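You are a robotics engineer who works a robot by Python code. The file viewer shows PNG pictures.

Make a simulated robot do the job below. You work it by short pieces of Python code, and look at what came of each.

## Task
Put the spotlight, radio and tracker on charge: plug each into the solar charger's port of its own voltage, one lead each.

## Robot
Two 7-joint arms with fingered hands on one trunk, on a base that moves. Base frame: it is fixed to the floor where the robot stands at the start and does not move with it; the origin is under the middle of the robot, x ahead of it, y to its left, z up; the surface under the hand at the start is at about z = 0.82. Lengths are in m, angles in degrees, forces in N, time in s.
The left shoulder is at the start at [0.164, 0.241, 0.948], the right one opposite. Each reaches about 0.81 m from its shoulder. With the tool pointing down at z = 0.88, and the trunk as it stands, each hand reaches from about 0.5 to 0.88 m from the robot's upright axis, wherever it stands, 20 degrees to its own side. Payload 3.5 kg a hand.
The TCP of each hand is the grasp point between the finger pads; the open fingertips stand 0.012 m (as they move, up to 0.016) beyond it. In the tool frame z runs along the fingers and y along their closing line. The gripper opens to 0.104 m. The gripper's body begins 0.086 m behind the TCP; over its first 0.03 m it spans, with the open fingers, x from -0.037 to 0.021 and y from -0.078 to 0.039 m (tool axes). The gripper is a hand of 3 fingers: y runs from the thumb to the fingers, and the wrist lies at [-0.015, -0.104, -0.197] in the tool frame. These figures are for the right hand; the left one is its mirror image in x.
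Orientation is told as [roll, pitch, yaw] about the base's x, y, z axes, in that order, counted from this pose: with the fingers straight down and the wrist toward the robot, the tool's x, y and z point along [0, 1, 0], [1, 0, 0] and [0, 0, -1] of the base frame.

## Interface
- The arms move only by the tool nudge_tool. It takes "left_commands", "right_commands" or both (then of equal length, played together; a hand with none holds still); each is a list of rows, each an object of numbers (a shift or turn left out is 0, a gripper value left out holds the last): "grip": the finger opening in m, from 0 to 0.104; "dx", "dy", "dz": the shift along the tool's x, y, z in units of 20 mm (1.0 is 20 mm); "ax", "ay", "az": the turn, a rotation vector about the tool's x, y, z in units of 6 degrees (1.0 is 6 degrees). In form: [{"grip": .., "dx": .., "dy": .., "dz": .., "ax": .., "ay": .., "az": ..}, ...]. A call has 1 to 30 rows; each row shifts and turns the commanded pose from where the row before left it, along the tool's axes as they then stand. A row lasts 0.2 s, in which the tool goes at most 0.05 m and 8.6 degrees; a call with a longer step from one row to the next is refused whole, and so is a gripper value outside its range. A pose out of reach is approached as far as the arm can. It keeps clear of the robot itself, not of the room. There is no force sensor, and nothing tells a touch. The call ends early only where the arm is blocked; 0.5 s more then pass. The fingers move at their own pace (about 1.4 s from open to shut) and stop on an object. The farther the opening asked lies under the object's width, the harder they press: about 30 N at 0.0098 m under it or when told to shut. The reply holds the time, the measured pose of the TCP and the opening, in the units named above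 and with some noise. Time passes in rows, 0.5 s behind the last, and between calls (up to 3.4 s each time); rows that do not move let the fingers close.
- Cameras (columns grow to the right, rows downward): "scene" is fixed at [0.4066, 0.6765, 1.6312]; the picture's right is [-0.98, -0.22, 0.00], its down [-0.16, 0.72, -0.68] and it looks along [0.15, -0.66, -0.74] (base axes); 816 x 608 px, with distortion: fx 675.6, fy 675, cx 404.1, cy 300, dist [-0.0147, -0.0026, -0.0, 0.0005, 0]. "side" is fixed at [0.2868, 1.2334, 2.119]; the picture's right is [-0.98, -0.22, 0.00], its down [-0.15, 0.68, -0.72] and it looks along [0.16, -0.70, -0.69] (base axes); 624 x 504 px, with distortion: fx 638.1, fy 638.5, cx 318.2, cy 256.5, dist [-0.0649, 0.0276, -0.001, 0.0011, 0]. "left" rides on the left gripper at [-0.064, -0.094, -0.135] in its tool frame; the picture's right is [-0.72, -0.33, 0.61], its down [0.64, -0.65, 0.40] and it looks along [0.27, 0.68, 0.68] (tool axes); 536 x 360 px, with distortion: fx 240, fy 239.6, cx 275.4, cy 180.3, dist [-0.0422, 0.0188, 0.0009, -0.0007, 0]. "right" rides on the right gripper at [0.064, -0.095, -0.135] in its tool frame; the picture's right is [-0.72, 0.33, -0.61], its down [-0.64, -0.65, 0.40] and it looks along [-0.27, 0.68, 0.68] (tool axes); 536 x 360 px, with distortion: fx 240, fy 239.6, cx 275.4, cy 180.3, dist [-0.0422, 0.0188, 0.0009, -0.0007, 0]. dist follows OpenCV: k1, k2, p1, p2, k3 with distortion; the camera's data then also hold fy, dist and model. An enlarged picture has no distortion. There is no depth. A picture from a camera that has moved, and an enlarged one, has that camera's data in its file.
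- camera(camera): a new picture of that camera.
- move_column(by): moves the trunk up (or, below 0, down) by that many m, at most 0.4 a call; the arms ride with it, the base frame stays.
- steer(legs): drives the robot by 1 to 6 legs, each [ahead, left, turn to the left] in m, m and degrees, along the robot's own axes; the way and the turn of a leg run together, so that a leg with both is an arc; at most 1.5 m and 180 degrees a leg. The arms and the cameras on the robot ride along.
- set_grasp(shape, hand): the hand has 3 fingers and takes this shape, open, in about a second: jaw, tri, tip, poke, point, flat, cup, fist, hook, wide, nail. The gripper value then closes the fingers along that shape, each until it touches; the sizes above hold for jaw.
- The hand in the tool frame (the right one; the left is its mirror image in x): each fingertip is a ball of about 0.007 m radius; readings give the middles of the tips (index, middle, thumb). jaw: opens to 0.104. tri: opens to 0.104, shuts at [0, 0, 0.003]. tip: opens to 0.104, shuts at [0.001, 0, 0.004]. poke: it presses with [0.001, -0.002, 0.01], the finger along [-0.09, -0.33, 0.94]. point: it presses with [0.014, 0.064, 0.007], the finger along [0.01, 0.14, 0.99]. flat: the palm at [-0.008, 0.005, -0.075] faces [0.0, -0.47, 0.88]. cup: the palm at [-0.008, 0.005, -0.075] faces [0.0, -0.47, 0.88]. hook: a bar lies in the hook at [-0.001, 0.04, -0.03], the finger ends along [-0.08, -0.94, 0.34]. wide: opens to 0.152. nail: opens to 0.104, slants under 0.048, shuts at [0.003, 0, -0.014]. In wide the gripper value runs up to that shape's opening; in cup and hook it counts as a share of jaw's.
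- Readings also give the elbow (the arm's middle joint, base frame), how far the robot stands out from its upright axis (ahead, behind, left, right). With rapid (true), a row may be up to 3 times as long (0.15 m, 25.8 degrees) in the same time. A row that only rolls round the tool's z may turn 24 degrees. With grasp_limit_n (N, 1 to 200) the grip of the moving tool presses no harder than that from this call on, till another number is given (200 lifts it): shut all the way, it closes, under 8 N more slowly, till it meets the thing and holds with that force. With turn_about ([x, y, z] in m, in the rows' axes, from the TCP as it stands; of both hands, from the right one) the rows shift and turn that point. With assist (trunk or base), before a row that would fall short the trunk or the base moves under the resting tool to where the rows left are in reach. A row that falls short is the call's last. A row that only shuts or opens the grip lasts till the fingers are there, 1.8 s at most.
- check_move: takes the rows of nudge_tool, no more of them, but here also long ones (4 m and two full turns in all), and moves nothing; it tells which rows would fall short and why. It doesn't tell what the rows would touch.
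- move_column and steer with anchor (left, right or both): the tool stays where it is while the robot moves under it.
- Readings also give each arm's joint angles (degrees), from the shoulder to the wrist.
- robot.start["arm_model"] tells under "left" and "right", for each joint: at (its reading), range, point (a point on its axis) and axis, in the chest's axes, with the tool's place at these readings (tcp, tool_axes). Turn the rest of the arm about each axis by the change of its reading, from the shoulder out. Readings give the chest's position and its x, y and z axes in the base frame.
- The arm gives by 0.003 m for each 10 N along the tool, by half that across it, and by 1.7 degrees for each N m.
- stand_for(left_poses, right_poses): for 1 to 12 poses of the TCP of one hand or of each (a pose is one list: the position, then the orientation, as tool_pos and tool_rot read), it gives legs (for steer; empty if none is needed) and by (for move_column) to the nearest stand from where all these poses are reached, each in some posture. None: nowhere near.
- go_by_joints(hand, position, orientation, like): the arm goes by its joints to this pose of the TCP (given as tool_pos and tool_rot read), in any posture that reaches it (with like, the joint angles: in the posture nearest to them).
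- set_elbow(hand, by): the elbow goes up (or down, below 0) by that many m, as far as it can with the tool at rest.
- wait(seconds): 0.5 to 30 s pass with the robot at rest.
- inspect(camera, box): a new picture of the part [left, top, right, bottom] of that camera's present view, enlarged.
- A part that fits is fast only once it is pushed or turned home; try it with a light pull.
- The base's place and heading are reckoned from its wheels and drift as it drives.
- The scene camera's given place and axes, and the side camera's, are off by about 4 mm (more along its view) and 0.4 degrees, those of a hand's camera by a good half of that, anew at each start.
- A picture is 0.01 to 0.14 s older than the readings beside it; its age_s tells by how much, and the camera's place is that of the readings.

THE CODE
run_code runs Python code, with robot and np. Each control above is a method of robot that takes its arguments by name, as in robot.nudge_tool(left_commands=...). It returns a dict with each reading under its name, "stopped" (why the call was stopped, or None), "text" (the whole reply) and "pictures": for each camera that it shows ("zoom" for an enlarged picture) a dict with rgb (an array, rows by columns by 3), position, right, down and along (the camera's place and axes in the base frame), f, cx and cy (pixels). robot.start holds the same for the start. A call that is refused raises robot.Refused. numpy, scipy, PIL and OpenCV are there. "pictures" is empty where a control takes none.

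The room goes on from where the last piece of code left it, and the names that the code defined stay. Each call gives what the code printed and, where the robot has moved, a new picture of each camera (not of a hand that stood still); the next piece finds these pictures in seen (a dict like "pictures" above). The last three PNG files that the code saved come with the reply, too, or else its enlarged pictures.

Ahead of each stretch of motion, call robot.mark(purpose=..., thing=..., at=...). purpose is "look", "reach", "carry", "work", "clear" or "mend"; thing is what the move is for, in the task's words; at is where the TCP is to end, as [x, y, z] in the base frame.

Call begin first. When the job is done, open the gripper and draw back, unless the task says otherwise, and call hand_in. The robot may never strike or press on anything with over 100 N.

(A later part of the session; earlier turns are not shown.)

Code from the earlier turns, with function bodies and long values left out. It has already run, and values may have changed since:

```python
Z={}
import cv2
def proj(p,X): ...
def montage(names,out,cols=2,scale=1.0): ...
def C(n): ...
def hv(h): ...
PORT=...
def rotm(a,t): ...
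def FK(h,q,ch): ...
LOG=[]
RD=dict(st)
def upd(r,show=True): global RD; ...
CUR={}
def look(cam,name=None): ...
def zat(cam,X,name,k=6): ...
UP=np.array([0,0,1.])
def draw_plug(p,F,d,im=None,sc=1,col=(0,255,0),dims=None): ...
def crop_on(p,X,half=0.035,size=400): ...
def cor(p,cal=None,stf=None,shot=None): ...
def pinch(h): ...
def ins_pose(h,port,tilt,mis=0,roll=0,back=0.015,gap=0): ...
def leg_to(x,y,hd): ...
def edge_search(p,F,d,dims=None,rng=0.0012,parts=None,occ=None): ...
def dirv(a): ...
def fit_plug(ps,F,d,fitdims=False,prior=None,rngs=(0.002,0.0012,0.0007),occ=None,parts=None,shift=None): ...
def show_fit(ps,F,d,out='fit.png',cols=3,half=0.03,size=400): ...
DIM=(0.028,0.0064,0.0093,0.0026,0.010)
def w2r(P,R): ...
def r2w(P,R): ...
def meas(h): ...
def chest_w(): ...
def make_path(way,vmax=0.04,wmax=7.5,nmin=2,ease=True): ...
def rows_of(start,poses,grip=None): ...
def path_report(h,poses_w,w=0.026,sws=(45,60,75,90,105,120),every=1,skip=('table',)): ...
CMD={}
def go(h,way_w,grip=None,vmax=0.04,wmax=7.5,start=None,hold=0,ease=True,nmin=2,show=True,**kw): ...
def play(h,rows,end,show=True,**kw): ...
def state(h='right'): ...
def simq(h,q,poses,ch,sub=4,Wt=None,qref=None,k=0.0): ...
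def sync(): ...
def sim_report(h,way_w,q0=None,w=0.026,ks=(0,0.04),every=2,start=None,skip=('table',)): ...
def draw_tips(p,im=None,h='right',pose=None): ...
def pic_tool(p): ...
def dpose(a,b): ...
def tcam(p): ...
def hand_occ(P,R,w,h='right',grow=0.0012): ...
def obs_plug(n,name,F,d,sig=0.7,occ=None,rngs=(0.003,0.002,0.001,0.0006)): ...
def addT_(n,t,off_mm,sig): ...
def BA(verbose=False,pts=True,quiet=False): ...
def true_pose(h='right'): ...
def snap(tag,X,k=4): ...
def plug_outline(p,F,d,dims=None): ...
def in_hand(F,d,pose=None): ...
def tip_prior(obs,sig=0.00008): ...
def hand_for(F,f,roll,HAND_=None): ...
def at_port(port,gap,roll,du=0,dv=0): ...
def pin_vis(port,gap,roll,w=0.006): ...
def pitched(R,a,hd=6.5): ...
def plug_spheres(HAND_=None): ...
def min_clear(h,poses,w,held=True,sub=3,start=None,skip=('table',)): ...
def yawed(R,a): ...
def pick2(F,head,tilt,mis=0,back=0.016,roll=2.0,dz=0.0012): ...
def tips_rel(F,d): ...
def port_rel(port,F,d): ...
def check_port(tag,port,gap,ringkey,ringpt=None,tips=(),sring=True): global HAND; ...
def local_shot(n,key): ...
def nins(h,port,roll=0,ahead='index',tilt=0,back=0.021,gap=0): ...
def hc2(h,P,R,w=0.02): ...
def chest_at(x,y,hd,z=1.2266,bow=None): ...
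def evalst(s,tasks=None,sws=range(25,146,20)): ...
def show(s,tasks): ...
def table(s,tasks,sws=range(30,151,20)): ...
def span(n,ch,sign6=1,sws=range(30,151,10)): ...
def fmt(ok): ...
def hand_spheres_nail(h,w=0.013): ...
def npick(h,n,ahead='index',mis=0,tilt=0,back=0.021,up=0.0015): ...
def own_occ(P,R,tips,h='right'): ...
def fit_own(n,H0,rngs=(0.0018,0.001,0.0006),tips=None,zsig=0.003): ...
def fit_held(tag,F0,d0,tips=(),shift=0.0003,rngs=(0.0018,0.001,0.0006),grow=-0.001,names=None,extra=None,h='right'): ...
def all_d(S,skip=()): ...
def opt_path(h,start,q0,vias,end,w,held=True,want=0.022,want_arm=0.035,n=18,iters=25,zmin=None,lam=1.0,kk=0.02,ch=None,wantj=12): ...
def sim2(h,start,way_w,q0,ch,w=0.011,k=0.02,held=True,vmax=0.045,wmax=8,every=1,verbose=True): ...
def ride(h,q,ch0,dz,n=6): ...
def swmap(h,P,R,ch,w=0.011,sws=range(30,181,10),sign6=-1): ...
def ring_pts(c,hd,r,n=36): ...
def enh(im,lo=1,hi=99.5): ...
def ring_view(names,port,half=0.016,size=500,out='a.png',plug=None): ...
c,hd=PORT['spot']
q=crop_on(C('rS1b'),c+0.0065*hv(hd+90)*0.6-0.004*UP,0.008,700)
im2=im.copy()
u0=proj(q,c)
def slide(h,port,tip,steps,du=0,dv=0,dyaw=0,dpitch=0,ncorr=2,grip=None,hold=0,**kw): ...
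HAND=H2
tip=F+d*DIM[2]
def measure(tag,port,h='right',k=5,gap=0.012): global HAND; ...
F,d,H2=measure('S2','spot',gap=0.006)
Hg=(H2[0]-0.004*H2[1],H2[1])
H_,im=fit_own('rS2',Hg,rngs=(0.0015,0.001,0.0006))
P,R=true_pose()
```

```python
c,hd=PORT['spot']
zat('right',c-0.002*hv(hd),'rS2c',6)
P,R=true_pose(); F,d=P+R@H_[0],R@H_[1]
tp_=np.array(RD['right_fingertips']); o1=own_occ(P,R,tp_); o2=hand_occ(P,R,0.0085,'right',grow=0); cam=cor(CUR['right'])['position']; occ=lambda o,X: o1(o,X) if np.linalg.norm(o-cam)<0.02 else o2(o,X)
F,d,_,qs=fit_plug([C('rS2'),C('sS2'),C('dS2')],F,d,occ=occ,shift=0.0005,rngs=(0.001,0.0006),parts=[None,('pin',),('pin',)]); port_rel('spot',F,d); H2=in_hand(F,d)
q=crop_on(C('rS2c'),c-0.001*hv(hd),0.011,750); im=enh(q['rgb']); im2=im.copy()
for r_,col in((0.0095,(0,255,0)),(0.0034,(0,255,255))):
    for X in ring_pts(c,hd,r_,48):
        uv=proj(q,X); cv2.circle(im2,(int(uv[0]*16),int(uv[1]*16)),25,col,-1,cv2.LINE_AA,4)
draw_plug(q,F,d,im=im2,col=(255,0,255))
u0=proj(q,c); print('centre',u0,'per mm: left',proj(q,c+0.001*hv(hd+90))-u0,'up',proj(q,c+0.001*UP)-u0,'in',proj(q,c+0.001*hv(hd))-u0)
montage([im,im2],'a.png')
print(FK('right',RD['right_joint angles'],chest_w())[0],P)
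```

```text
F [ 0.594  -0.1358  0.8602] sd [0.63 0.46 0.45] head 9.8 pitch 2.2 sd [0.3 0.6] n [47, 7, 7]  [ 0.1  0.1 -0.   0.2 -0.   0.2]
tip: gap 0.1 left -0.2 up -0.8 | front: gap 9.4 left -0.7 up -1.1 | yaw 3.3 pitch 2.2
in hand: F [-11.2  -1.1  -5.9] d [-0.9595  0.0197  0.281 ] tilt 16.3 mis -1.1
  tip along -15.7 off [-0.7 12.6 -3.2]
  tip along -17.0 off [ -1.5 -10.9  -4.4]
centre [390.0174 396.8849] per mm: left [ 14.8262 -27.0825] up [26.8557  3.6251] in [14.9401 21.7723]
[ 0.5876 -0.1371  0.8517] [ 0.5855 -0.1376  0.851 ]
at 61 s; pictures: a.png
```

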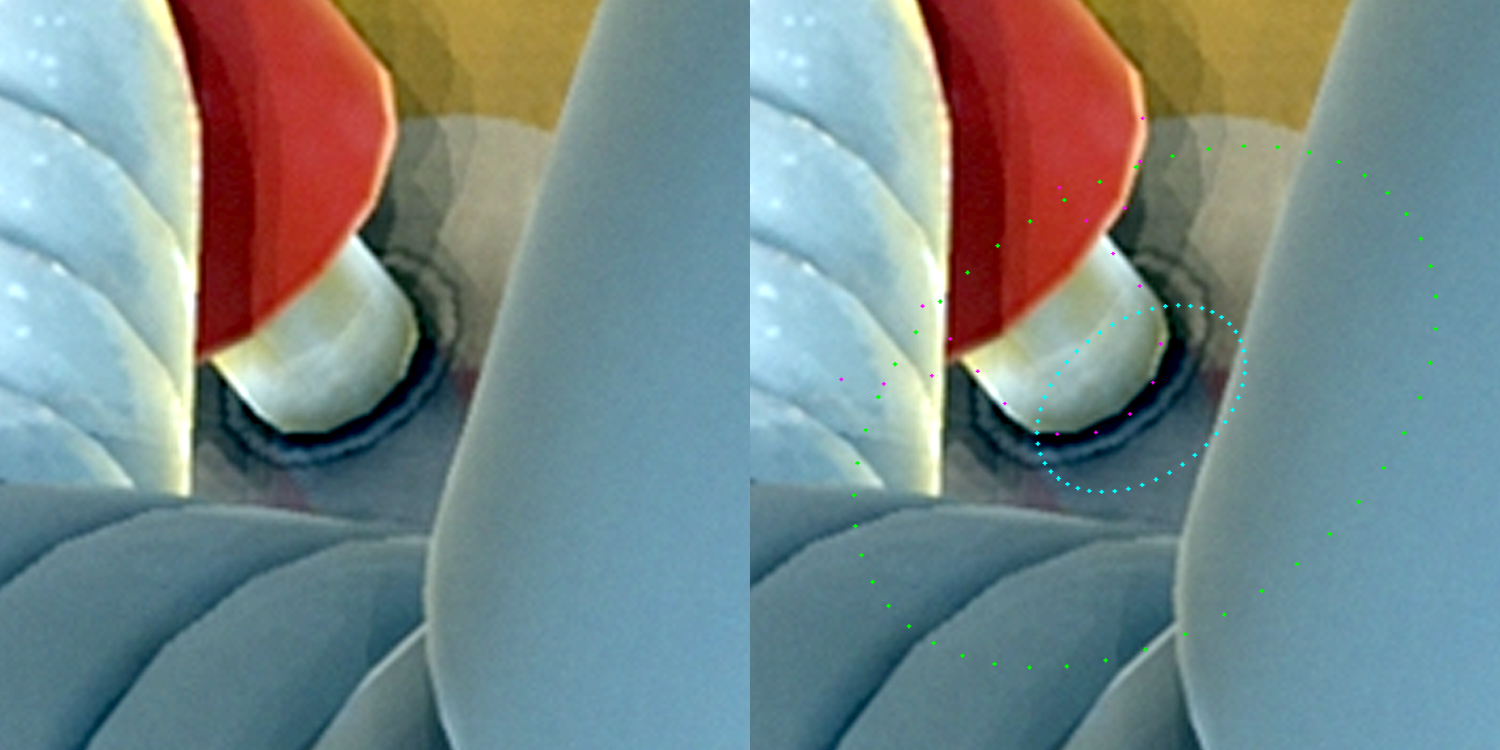

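```python
def slide(h,port,tip,steps,du=0,dv=0,dyaw=0,dpitch=0,ncorr=2,grip=None,hold=0,**kw):
    """relative move along the port's axis (steps: cumulative m); du, dv: totals or one for each row; turns about the pin's tip. dpitch>0: nose up"""
    P,R=true_pose(h); hd=PORT[port][1]; poses=[]
    for i,s in enumerate(steps):
        u=min(1,(i+1)/ncorr); Q=rotm(UP,np.radians(dyaw*u))@rotm(hv(hd+90),-np.radians(dpitch*u))
        a=du[i] if np.ndim(du) else u*du; b=dv[i] if np.ndim(dv) else u*dv
        poses.append(w2r(tip+Q@(P-tip)+s*hv(hd)+a*hv(hd+90)+b*UP,Q@R))
    rows=rows_of(w2r(P,R),poses,grip)+[{'dx':0.0}]*hold
    return play(h,rows,poses[-1],**kw)
HAND=H2; tip=F+d*DIM[2]
slide('right','spot',tip,[0.0005,0.0035,0.0065,0.009],dv=[0.001,0.0013,0.0016,0.0019],dyaw=-2.0,ncorr=1,grasp_limit_n=18)
upd(robot.nudge_tool(right_commands=[{'dx':0.0}],grasp_limit_n=3),False); print(RD['time_s'],RD['right_gripper_width'],RD['right_fingertips'])
c,hd=PORT['spot']
for k in('scene','side','right'): look(k,k+'S3')
zat('right',c-0.014*hv(hd),'rS3',4); zat('scene',c,'sS3',6); zat('side',c,'dS3',6)
ring_view(['rS3','sS3','dS3'],'spot',half=0.03)
```

```text
rows 4 t 62.0 stopped None | err mm [-0.5  1.4  0.3] deg [0.27 0.26 0.07] | w 0.0076 tips [[0.0035, 0.01, -0.0143], [-0.0091, -0.0022, -0.0594], [0.006, -0.0131, -0.0152]]
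q [57.9, 126.3, -119.3, 124.6, 3.3, 8.2, 17.2] swivel 150 chest [0.158, 0.1194, 1.2262] base [0.1274, 0.0889, 48.1]
62.8 0.0076 [[0.0032, 0.0087, -0.0136], [-0.0091, -0.0022, -0.0594], [0.0034, -0.0126, -0.0149]]
at 63 s; pictures: scene, right, side, a.png
```

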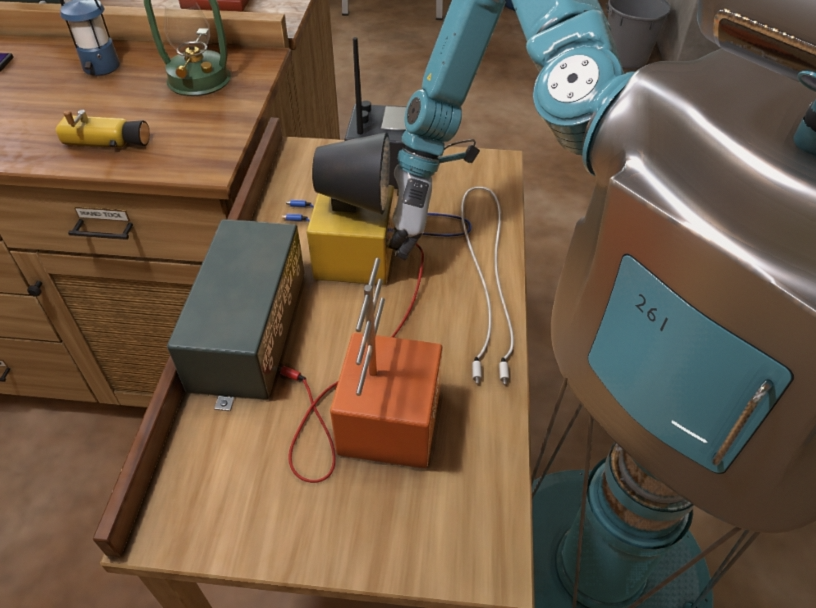

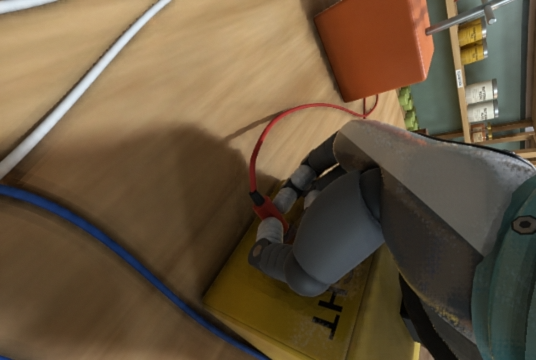

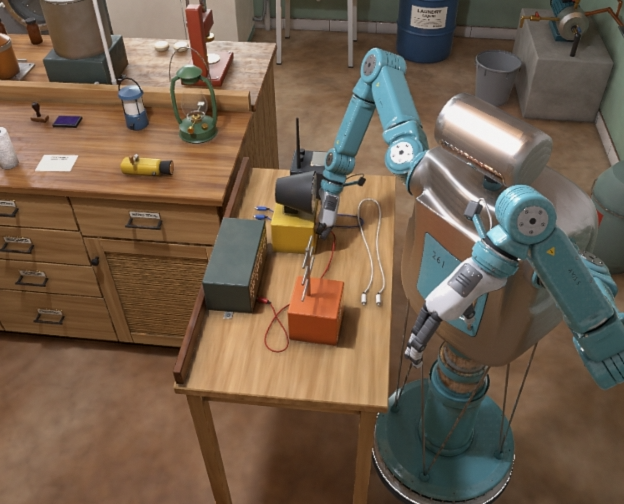

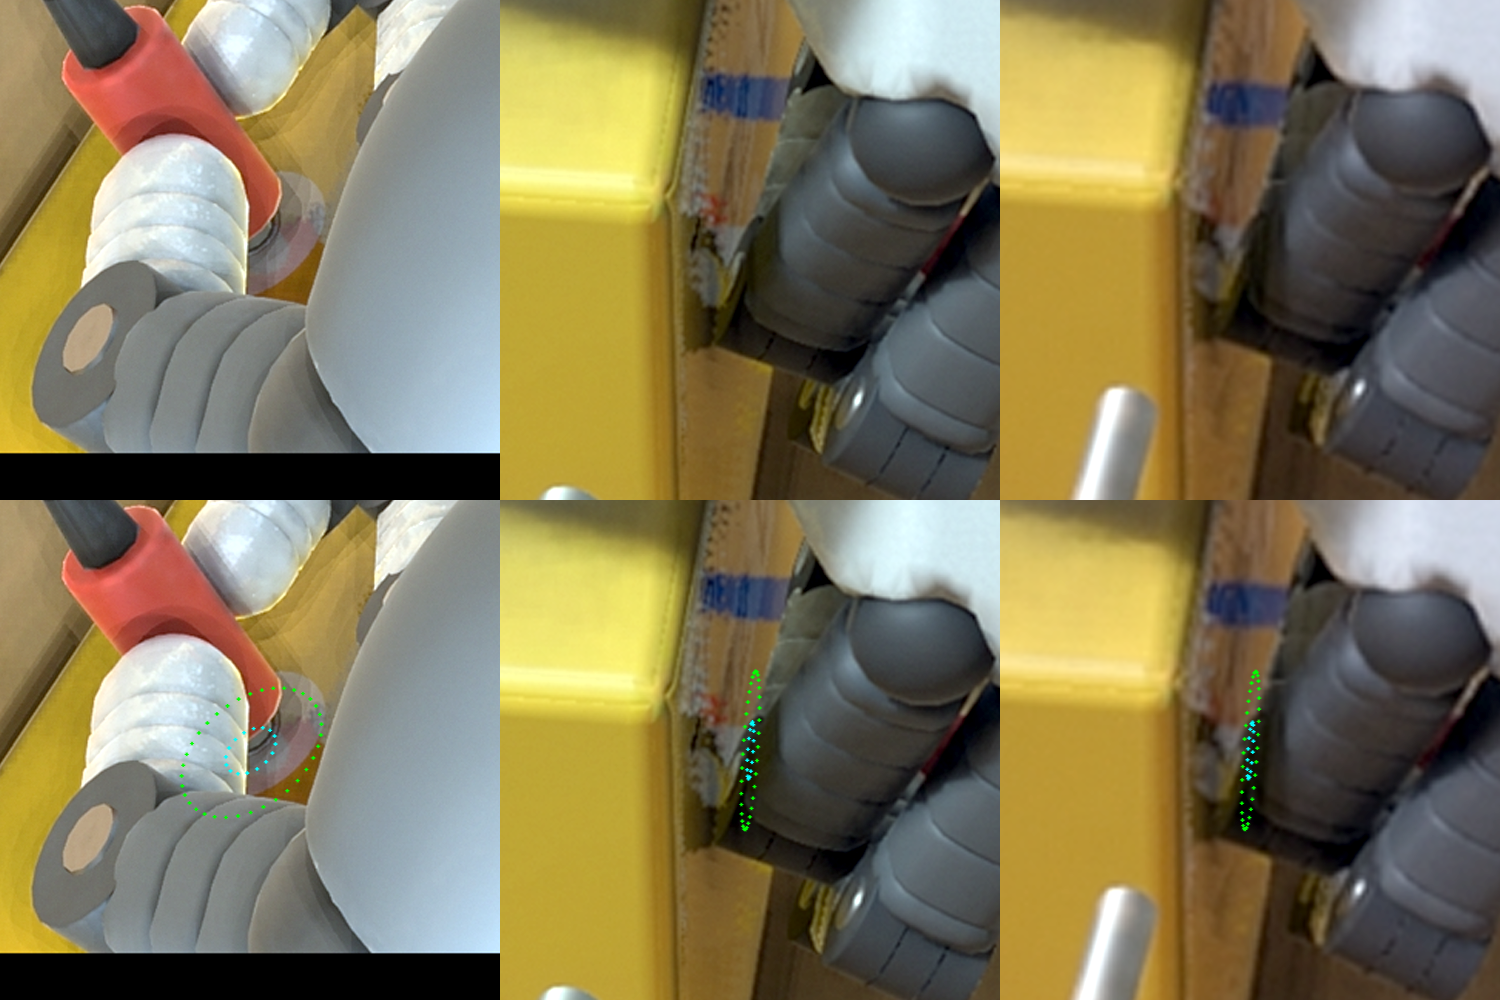

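```python
Hg=(HAND[0]-0.003*HAND[1]+[0,0,0.001],HAND[1])
H_,im=fit_own('rS3',Hg,rngs=(0.002,0.001,0.0006))
P,R=true_pose(); port_rel('spot',P+R@H_[0],R@H_[1])
zat('right',c-0.002*hv(hd),'rS3c',6)
q=crop_on(C('rS3c'),c-0.001*hv(hd),0.014,700); im1=enh(q['rgb'])
u0=proj(q,c); print('centre',u0,'per mm: left',proj(q,c+0.001*hv(hd+90))-u0,'up',proj(q,c+0.001*UP)-u0,'in',proj(q,c+0.001*hv(hd))-u0)
montage([im,im1],'a.png')
def shift_between(n0,n1,X,half=0.012):
    a=crop_on(C(n0),X,half,200)['rgb']; b=crop_on(C(n1),X,half*1.5,300)['rgb']; r=cv2.matchTemplate(b,a,cv2.TM_CCOEFF_NORMED); y,x=np.unravel_index(r.argmax(),r.shape); return np.round(np.array([x-50,y-50])*half*10,2),round(float(r.max()),2)
for X in([0.598,-0.068,0.825],[0.598,-0.068,0.926],[0.717,-0.055,0.926]): print(shift_between('sceneH5' if 0 else 'sceneS1','sceneS3',np.array(X)))
```

```text
F [-0.0082 -0.0016 -0.0064] sd [0.23 0.33 0.4 ] head -178.3 pitch 16.5 sd [0.4 0.5] n [48]  
own: F [-8.2 -1.6 -6.4] d [-0.9585 -0.0284  0.2838] tilt 16.5 mis 1.6 along -13.2 off [-1.2 -0.7 -4.1]
tip: gap -3.1 left 0.4 up 1.9 | front: gap 6.2 left 0.6 up 1.5 | yaw -1.3 pitch 2.4
centre [361.8016 365.5795] per mm: left [ 10.9069 -20.1522] up [19.1533  2.277 ] in [11.7378 15.4953]
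(array([0., 0.]), 1.0)
(array([ 0.24, -0.24]), 0.96)
(array([0., 0.]), 1.0)
at 63 s; pictures: a.png
```

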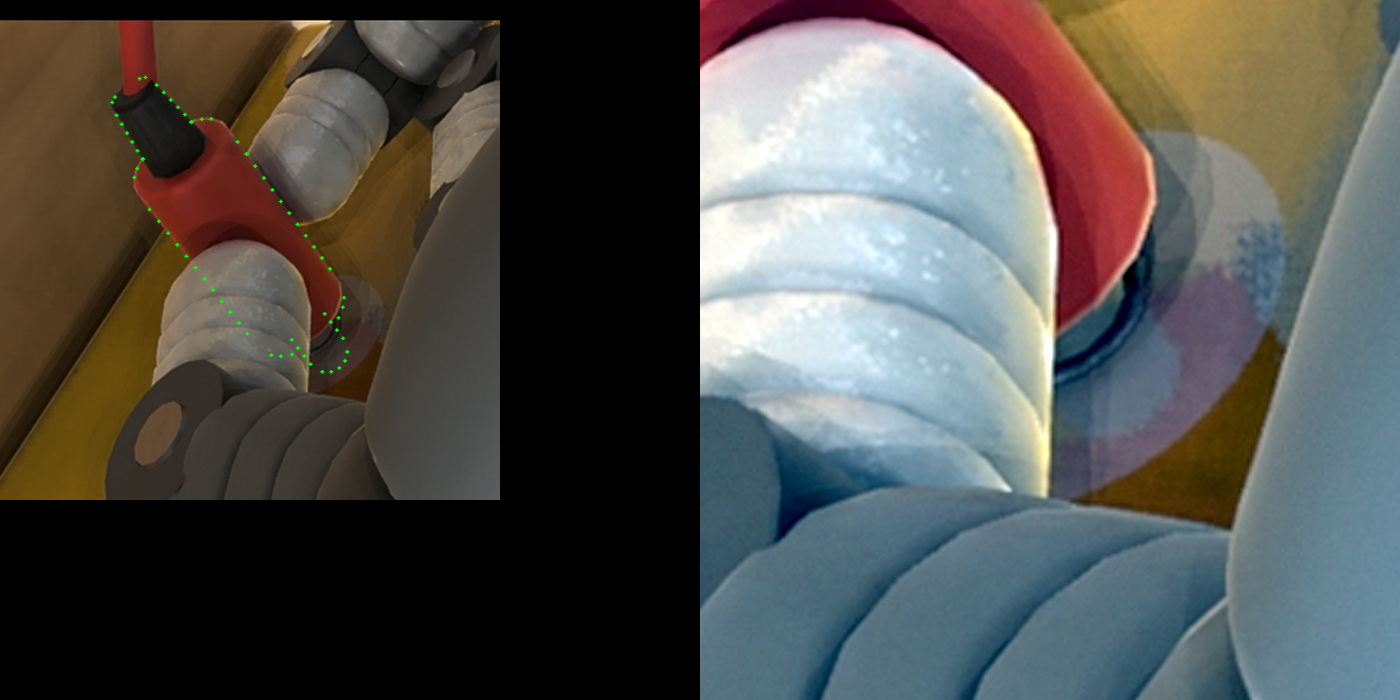

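```python
HAND=H_
def tool_rows(v,n=3,grip=None,w=None):
    f=np.diff(np.r_[0,(1-np.cos(np.pi*np.arange(1,n+1)/n))/2]); w=np.zeros(3) if w is None else np.array(w)
    rows=[dict(zip(('dx','dy','dz','ax','ay','az'),[round(float(x),5) for x in np.r_[np.array(v)*a/0.02,w*a/6]])) for a in f]
    for i,g in(grip or {}).items(): rows[i]['grip']=g
    return rows
v=(HAND[0]-0.034*HAND[1])-np.array([0.003,-0.0013,-0.0145]); print(v)
P,R=true_pose(); end=w2r(P+R@v,R)
robot.mark(purpose="reach",thing="rear shoulder of the red lead's plug in the spotlight",at=[float(x) for x in end[0]])
play('right',[{'grip':0.021}]+tool_rows(v,3),end)
for k in('scene','side','right'): look(k,k+'S4')
zat('right',c-0.02*hv(hd),'rS4',4); zat('scene',c-0.015*hv(hd),'sS4',6); zat('side',c-0.015*hv(hd),'dS4',6)
P,R=true_pose(); F,d,H2=fit_held('S4',c-0.0044*hv(hd),hv(hd),shift=0.0007); port_rel('spot',F,d)
```

```text
[ 0.0214  0.0007 -0.0015]
rows 4 t 64.8 stopped None | err mm [ 4.4 -1.1 -1.6] deg [-0.02 -0.18  0.1 ] | w 0.0209 tips [[0.0016, 0.0183, -0.0125], [-0.009, -0.004, -0.0455], [0.0034, -0.0191, -0.0154]]
q [61.8, 128.0, -124.7, 126.2, 2.1, 6.8, 14.7] swivel 150 chest [0.1578, 0.1184, 1.2259] base [0.1274, 0.0889, 48.1]
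F [ 0.5982 -0.1337  0.8615] sd [0.46 0.87 0.95] head 5.8 pitch 1.4 sd [0.2 0.2] n [35, 35, 39]  [0.9 0.3 0.1 0.2 0.2 0.3]
in hand: F [-27.9  -2.   -6.8] d [-0.9543 -0.012   0.2986] tilt 17.4 mis 0.7
  tip along -30.1 off [ 0.8 20.   3.3]
  tip along -32.2 off [  0.6 -17.5   1.1]
tip: gap -4.3 left 0.8 up 0.5 | front: gap 5.0 left 0.9 up 0.2 | yaw -0.7 pitch 1.4
at 65 s; pictures: scene, right, side, fit.png
```

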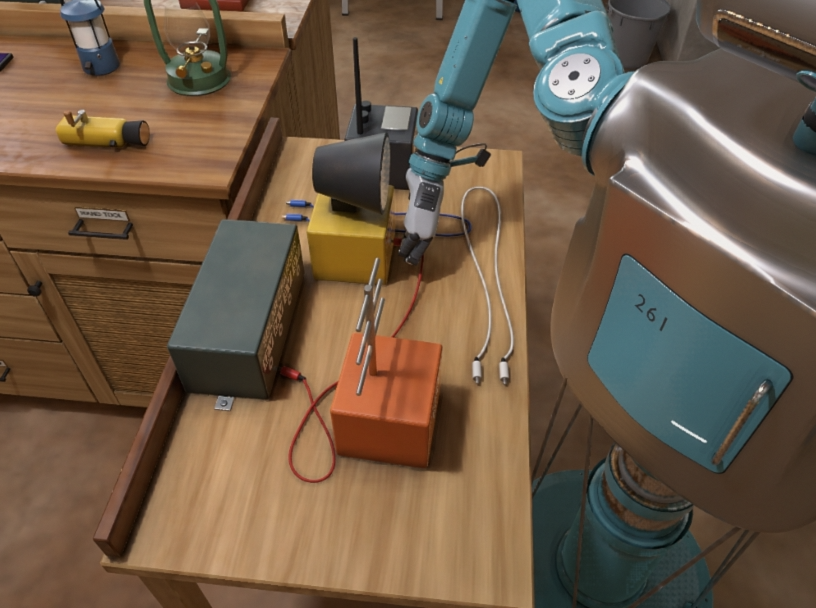

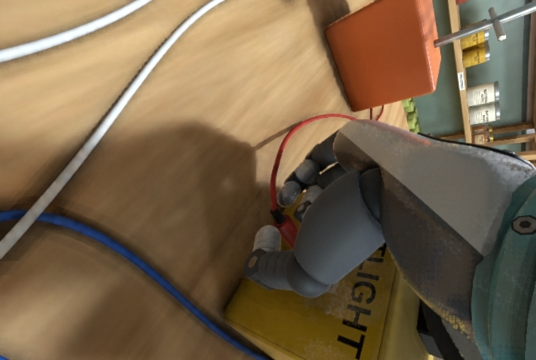

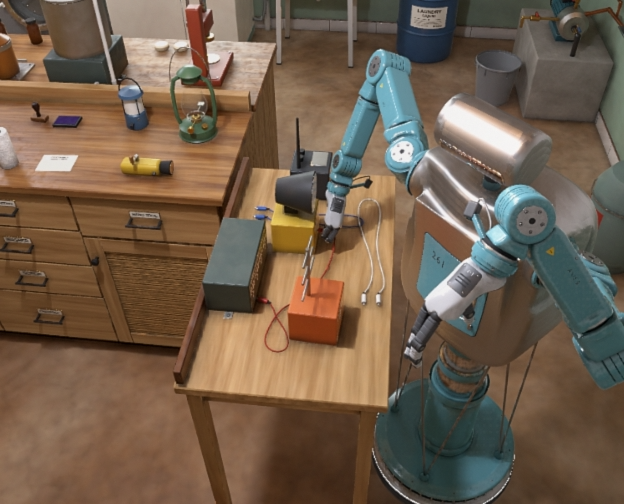

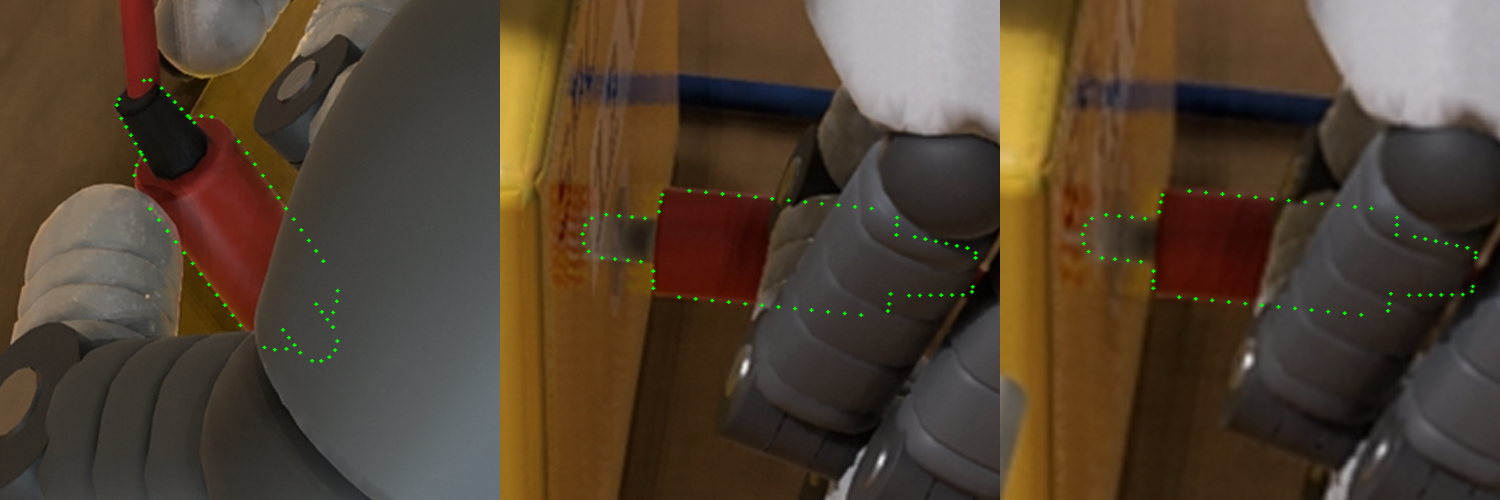

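```python
P,R=true_pose(); f=hv(hd); p0=P-0.0025*f+0.0018*UP
poses=[w2r(p0,R),w2r(p0,R)]+[w2r(p0+s*f,R) for s in(0.002,0.005,0.008,0.0105)]
rows=rows_of(w2r(P,R),poses); rows[1]={'grip':0.0}
robot.mark(purpose="work",thing="push the red lead's plug home in the spotlight's port",at=[float(x) for x in poses[-1][0]])
play('right',rows,poses[-1],grasp_limit_n=8)
for k in('scene','side','right'): look(k,k+'S5')
zat('right',c-0.016*hv(hd),'rS5',4); zat('scene',c-0.015*hv(hd),'sS5',6); zat('side',c-0.015*hv(hd),'dS5',6)
P,R=true_pose(); F,d,H2=fit_held('S5',c-0.001*hv(hd),hv(hd),shift=0.0007); port_rel('spot',F,d)
for X in([0.598,-0.068,0.825],[0.598,-0.068,0.926],[0.717,-0.055,0.926]): print(shift_between('sceneS1','sceneS5',np.array(X)))
```

```text
rows 6 t 67.3 stopped None | err mm [-3.9 -1.6  3.2] deg [0.16 0.23 0.04] | w 0.0018 tips [[0.0039, 0.0051, -0.0143], [-0.008, -0.0029, -0.0565], [0.0035, -0.0121, -0.0149]]
q [60.5, 127.8, -123.2, 125.9, 2.6, 7.4, 15.3] swivel 150 chest [0.1575, 0.1189, 1.2273] base [0.1274, 0.0889, 48.1]
F [ 0.6026 -0.1335  0.8619] sd [0.45 0.6  0.61] head 9.5 pitch -1.1 sd [0.2 0.3] n [20, 28, 32]  [0.1 0.2 0.  0.1 0.  0.2]
in hand: F [-28.1  -1.5  -3.4] d [-0.9441  0.0574  0.3247] tilt 19.0 mis -3.3
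  tip along -33.3 off [ 0.5  8.5 -0.1]
  tip along -34.1 off [-0.7 -8.6 -0.4]
tip: gap -8.6 left 1.2 up 0.4 | front: gap 0.6 left 0.7 up 0.6 | yaw 3.0 pitch -1.1
(array([0., 0.]), 1.0)
(array([-0.12,  0.  ]), 0.97)
(array([0., 0.]), 1.0)
at 67 s; pictures: scene, right, side, fit.png
```

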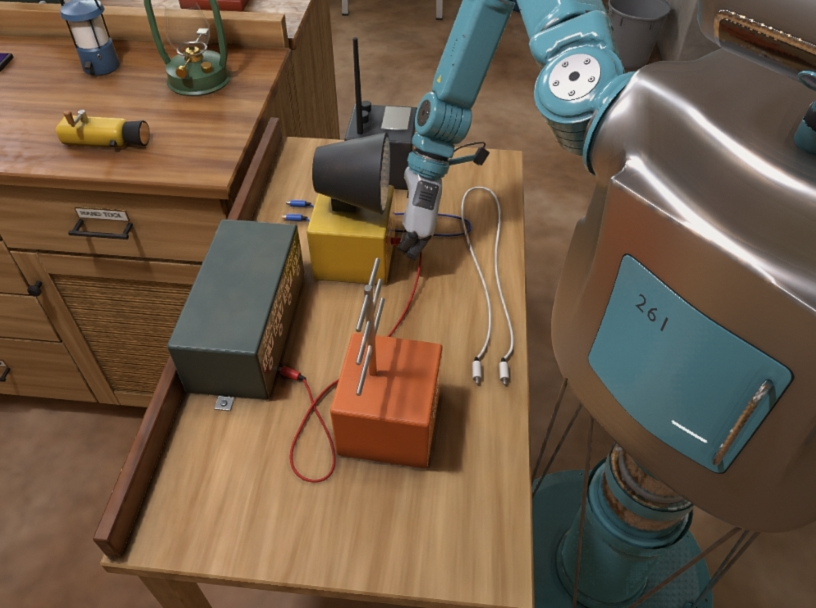

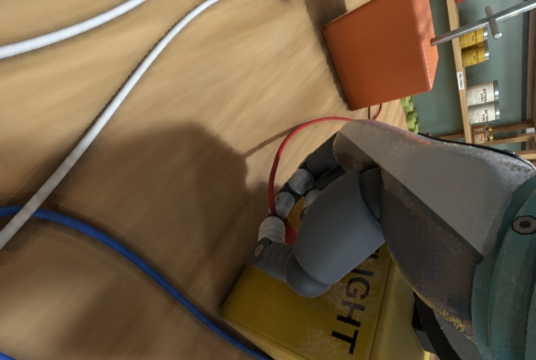

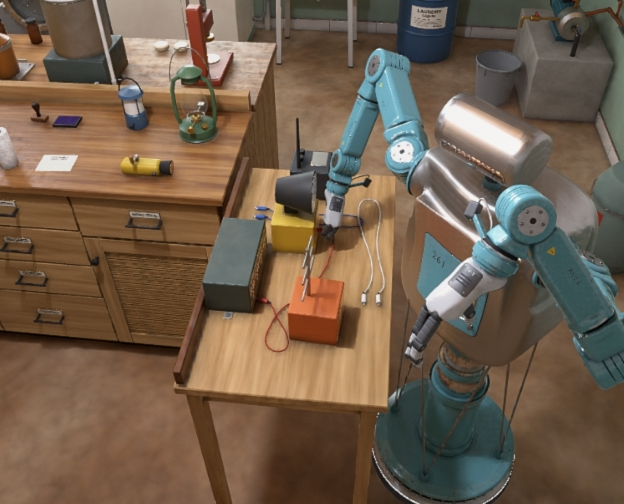

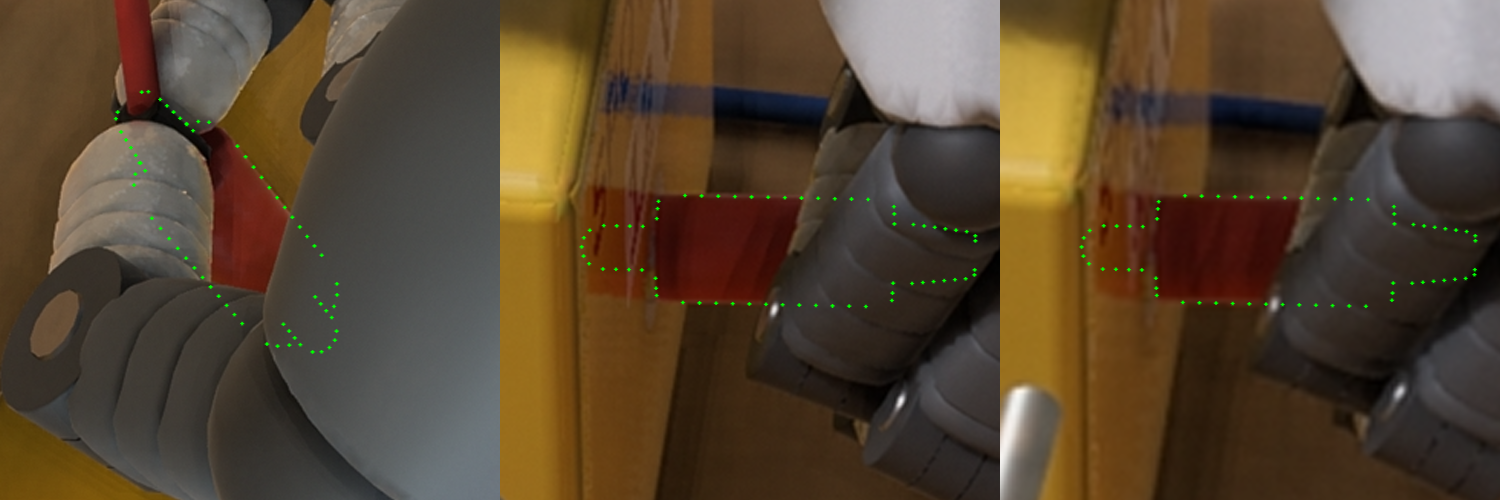

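```python
ring_view(['sS5','dS5'],'spot',half=0.013,size=600,plug=(F,d))
print([ (l['time_s'],l['right_tool_pos']) for l in LOG[-7:]])
```

```text
[(55.5, [0.7415, 0.3603, 0.859]), (59.2, [0.5763, -0.1465, 0.8503]), (60.4, [0.584, -0.1468, 0.8524]), (62.0, [0.5915, -0.1436, 0.8534]), (62.8, [0.5916, -0.1439, 0.8532]), (64.8, [0.5728, -0.1471, 0.8472]), (67.3, [0.5759, -0.1466, 0.8512])]
at 67 s; pictures: a.png
```

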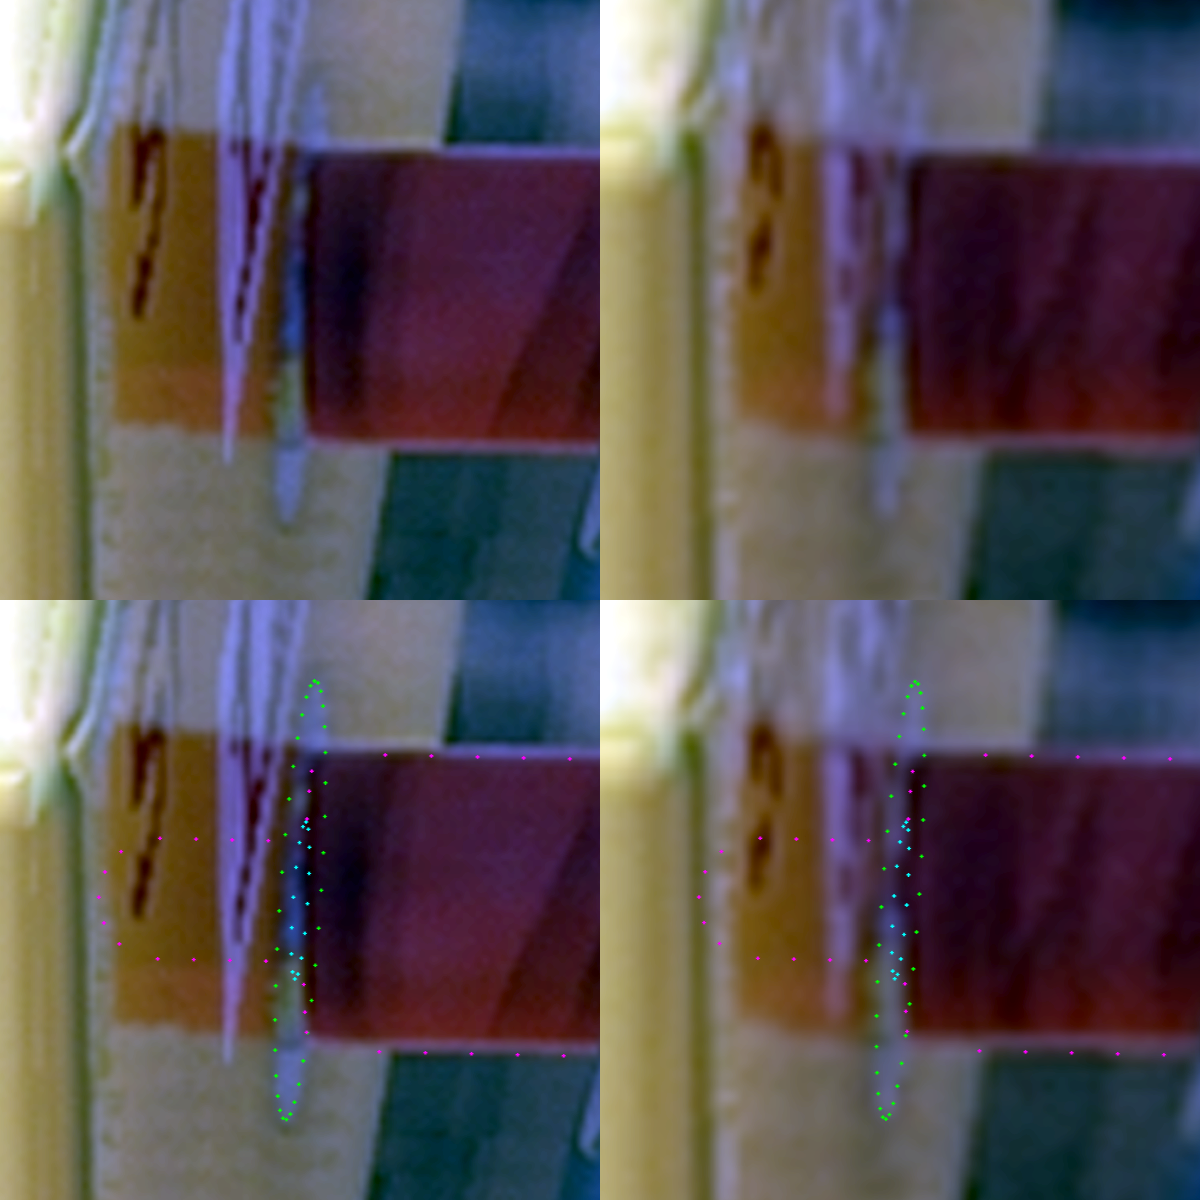

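```python
P,R=true_pose(); l=hv(hd+90)
poses=[w2r(P+s*f+a*l+b*UP,R) for s,a,b in((0.001,0.0012,-0.0005),(0.0025,0.0018,-0.0008))]
play('right',rows_of(w2r(P,R),poses),poses[-1])
def seam(tag,port,h='right',own=True):
    c,hd=PORT[port]
    for k in('scene','side',h): look(k,k+tag)
    zat(h,c-0.016*hv(hd),h[0]+tag,4); zat('scene',c-0.015*hv(hd),'s'+tag,6); zat('side',c-0.015*hv(hd),'d'+tag,6)
    F,d,H2=fit_held(tag,c-0.0006*hv(hd),hv(hd),shift=0.0007,h=h,names=None if own else['s'+tag,'d'+tag]); port_rel(port,F,d); return F,d
F,d=seam('S6','spot')
for X in([0.598,-0.068,0.825],[0.598,-0.068,0.926],[0.717,-0.055,0.926]): print(shift_between('sceneS1','sceneS6',np.array(X)))
ring_view(['sS5','sS6'],'spot',half=0.013,size=600)
```

```text
rows 2 t 68.0 stopped None | err mm [-1.7  0.1  0.6] deg [ 0.1   0.   -0.06] | w 0.0019 tips [[0.0039, 0.0051, -0.0143], [-0.0082, -0.003, -0.0579], [0.0033, -0.0119, -0.0148]]
q [60.4, 127.3, -123.0, 126.0, 2.8, 7.0, 15.5] swivel 150 chest [0.1571, 0.1188, 1.2273] base [0.1273, 0.0888, 48.1]
F [ 0.603  -0.1337  0.8616] sd [0.48 0.63 0.63] head 7.1 pitch -2.1 sd [0.3 0.4] n [19, 30, 32]  [-0.  -0.2 -0.2 -0.2  0.3 -0.3]
in hand: F [-28.7  -2.9  -3.1] d [-0.9378  0.0216  0.3466] tilt 20.3 mis -1.2
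  tip along -34.3 off [0.4 8.7 0.7]
  tip along -34.3 off [-0.1 -8.3  0.2]
tip: gap -9.1 left 0.5 up -0.0 | front: gap 0.2 left 0.4 up 0.3 | yaw 0.6 pitch -2.1
(array([0., 0.]), 1.0)
(array([-0.12,  0.  ]), 0.97)
(array([0., 0.]), 1.0)
at 68 s; pictures: scene, side, fit.png, a.png
```

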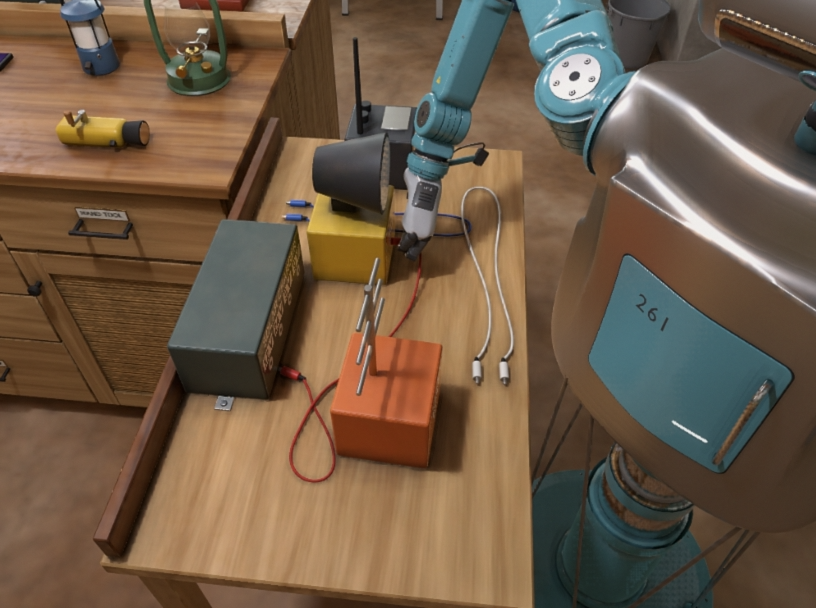

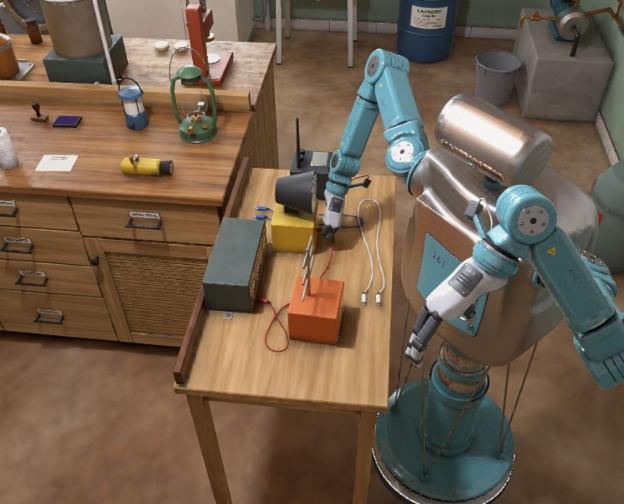

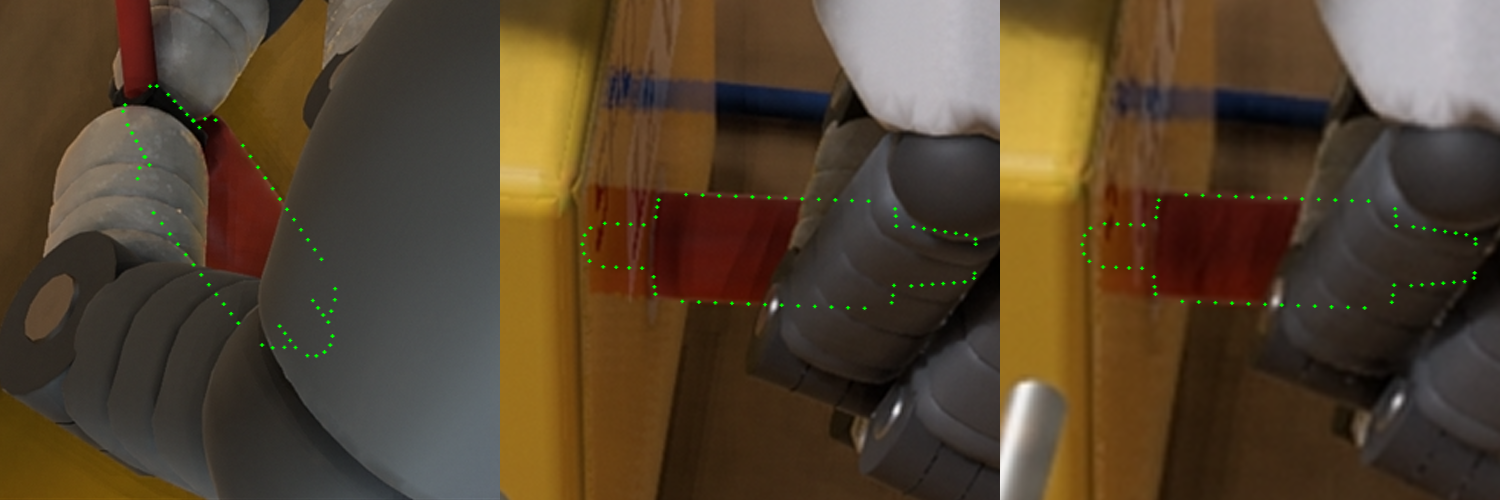

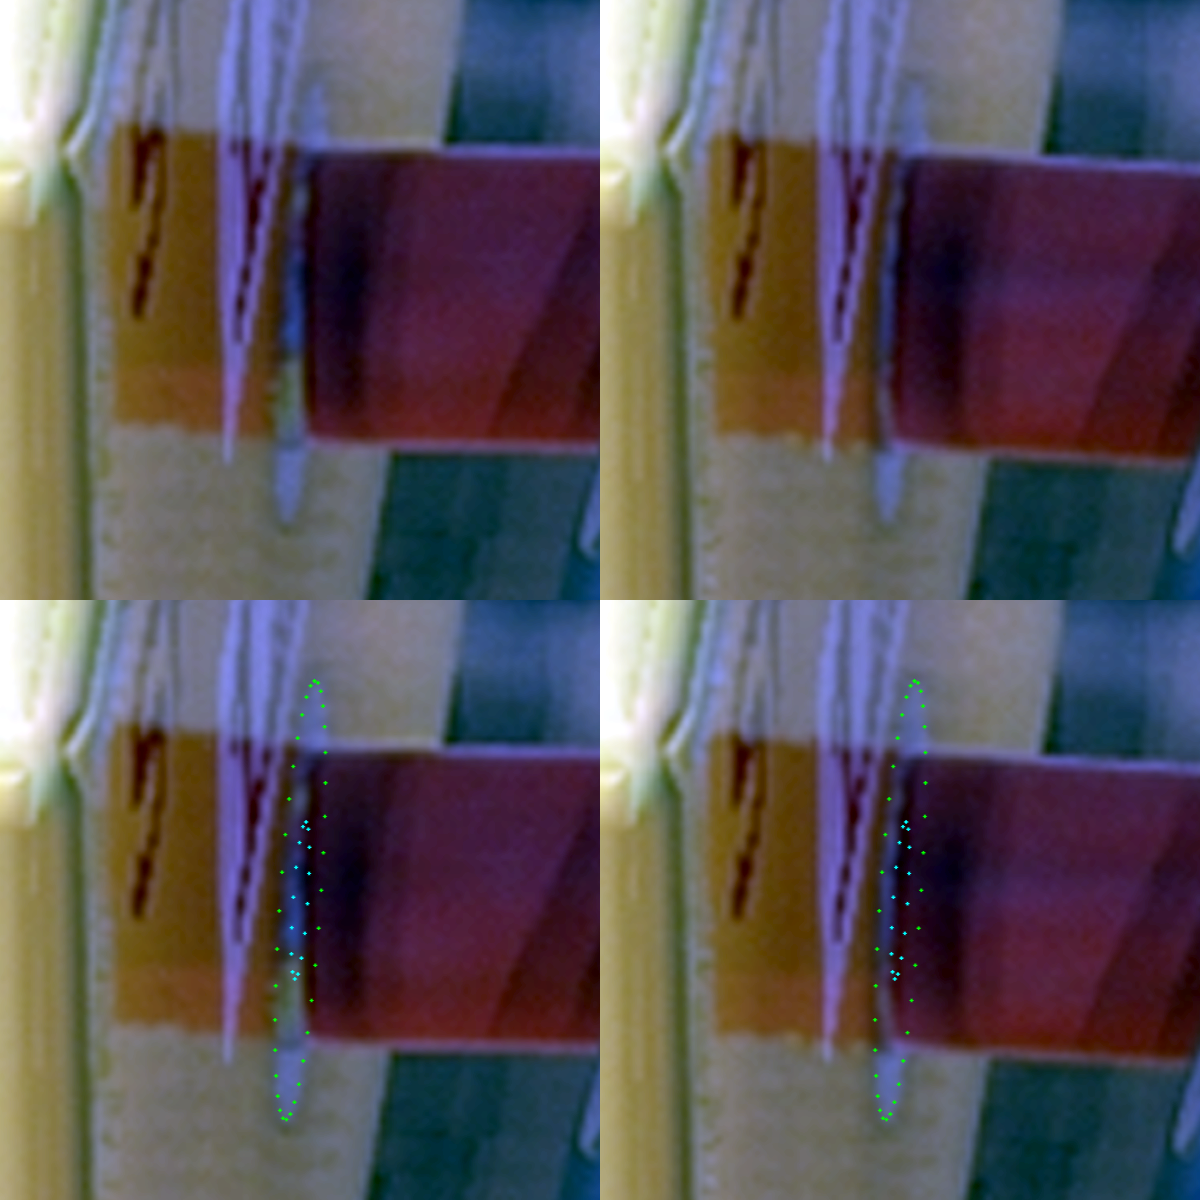

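```python
P,R=true_pose()
poses=[w2r(P+s*f+b*UP,R) for s,b in((-0.003,-0.0005),(-0.006,-0.001),(-0.0085,-0.001))]
robot.mark(purpose="work",thing="light pull on the red lead's plug in the spotlight",at=[float(x) for x in poses[-1][0]])
play('right',rows_of(w2r(P,R),poses),poses[-1],grasp_limit_n=2)
F,d=seam('S7','spot')
ring_view(['sS6','sS7'],'spot',half=0.013,size=500)
```

```text
rows 3 t 69.0 stopped None | err mm [8.2 1.3 1.9] deg [-0.05 -0.31  0.31] | w 0.0019 tips [[0.0043, 0.0053, -0.0124], [-0.0081, -0.0029, -0.054], [0.0029, -0.0132, -0.0154]]
q [61.1, 127.8, -123.8, 126.5, 2.5, 6.5, 14.9] swivel 150 chest [0.158, 0.1188, 1.2252] base [0.1275, 0.0888, 48.1]
F [ 0.603  -0.1335  0.8614] sd [0.46 0.6  0.61] head 6.2 pitch 0.6 sd [0.3 0.4] n [20, 27, 33]  [-0.1 -0.2 -0.2 -0.1  0.  -0.1]
in hand: F [-29.3  -3.6  -3.4] d [-0.9495 -0.0033  0.3136] tilt 18.3 mis 0.2
  tip along -34.8 off [0.6 8.8 1.9]
  tip along -34.3 off [-0.4 -9.7 -1.3]
tip: gap -9.1 left 0.6 up 0.2 | front: gap 0.2 left 0.6 up 0.1 | yaw -0.3 pitch 0.6
at 69 s; pictures: scene, side, fit.png, a.png
```

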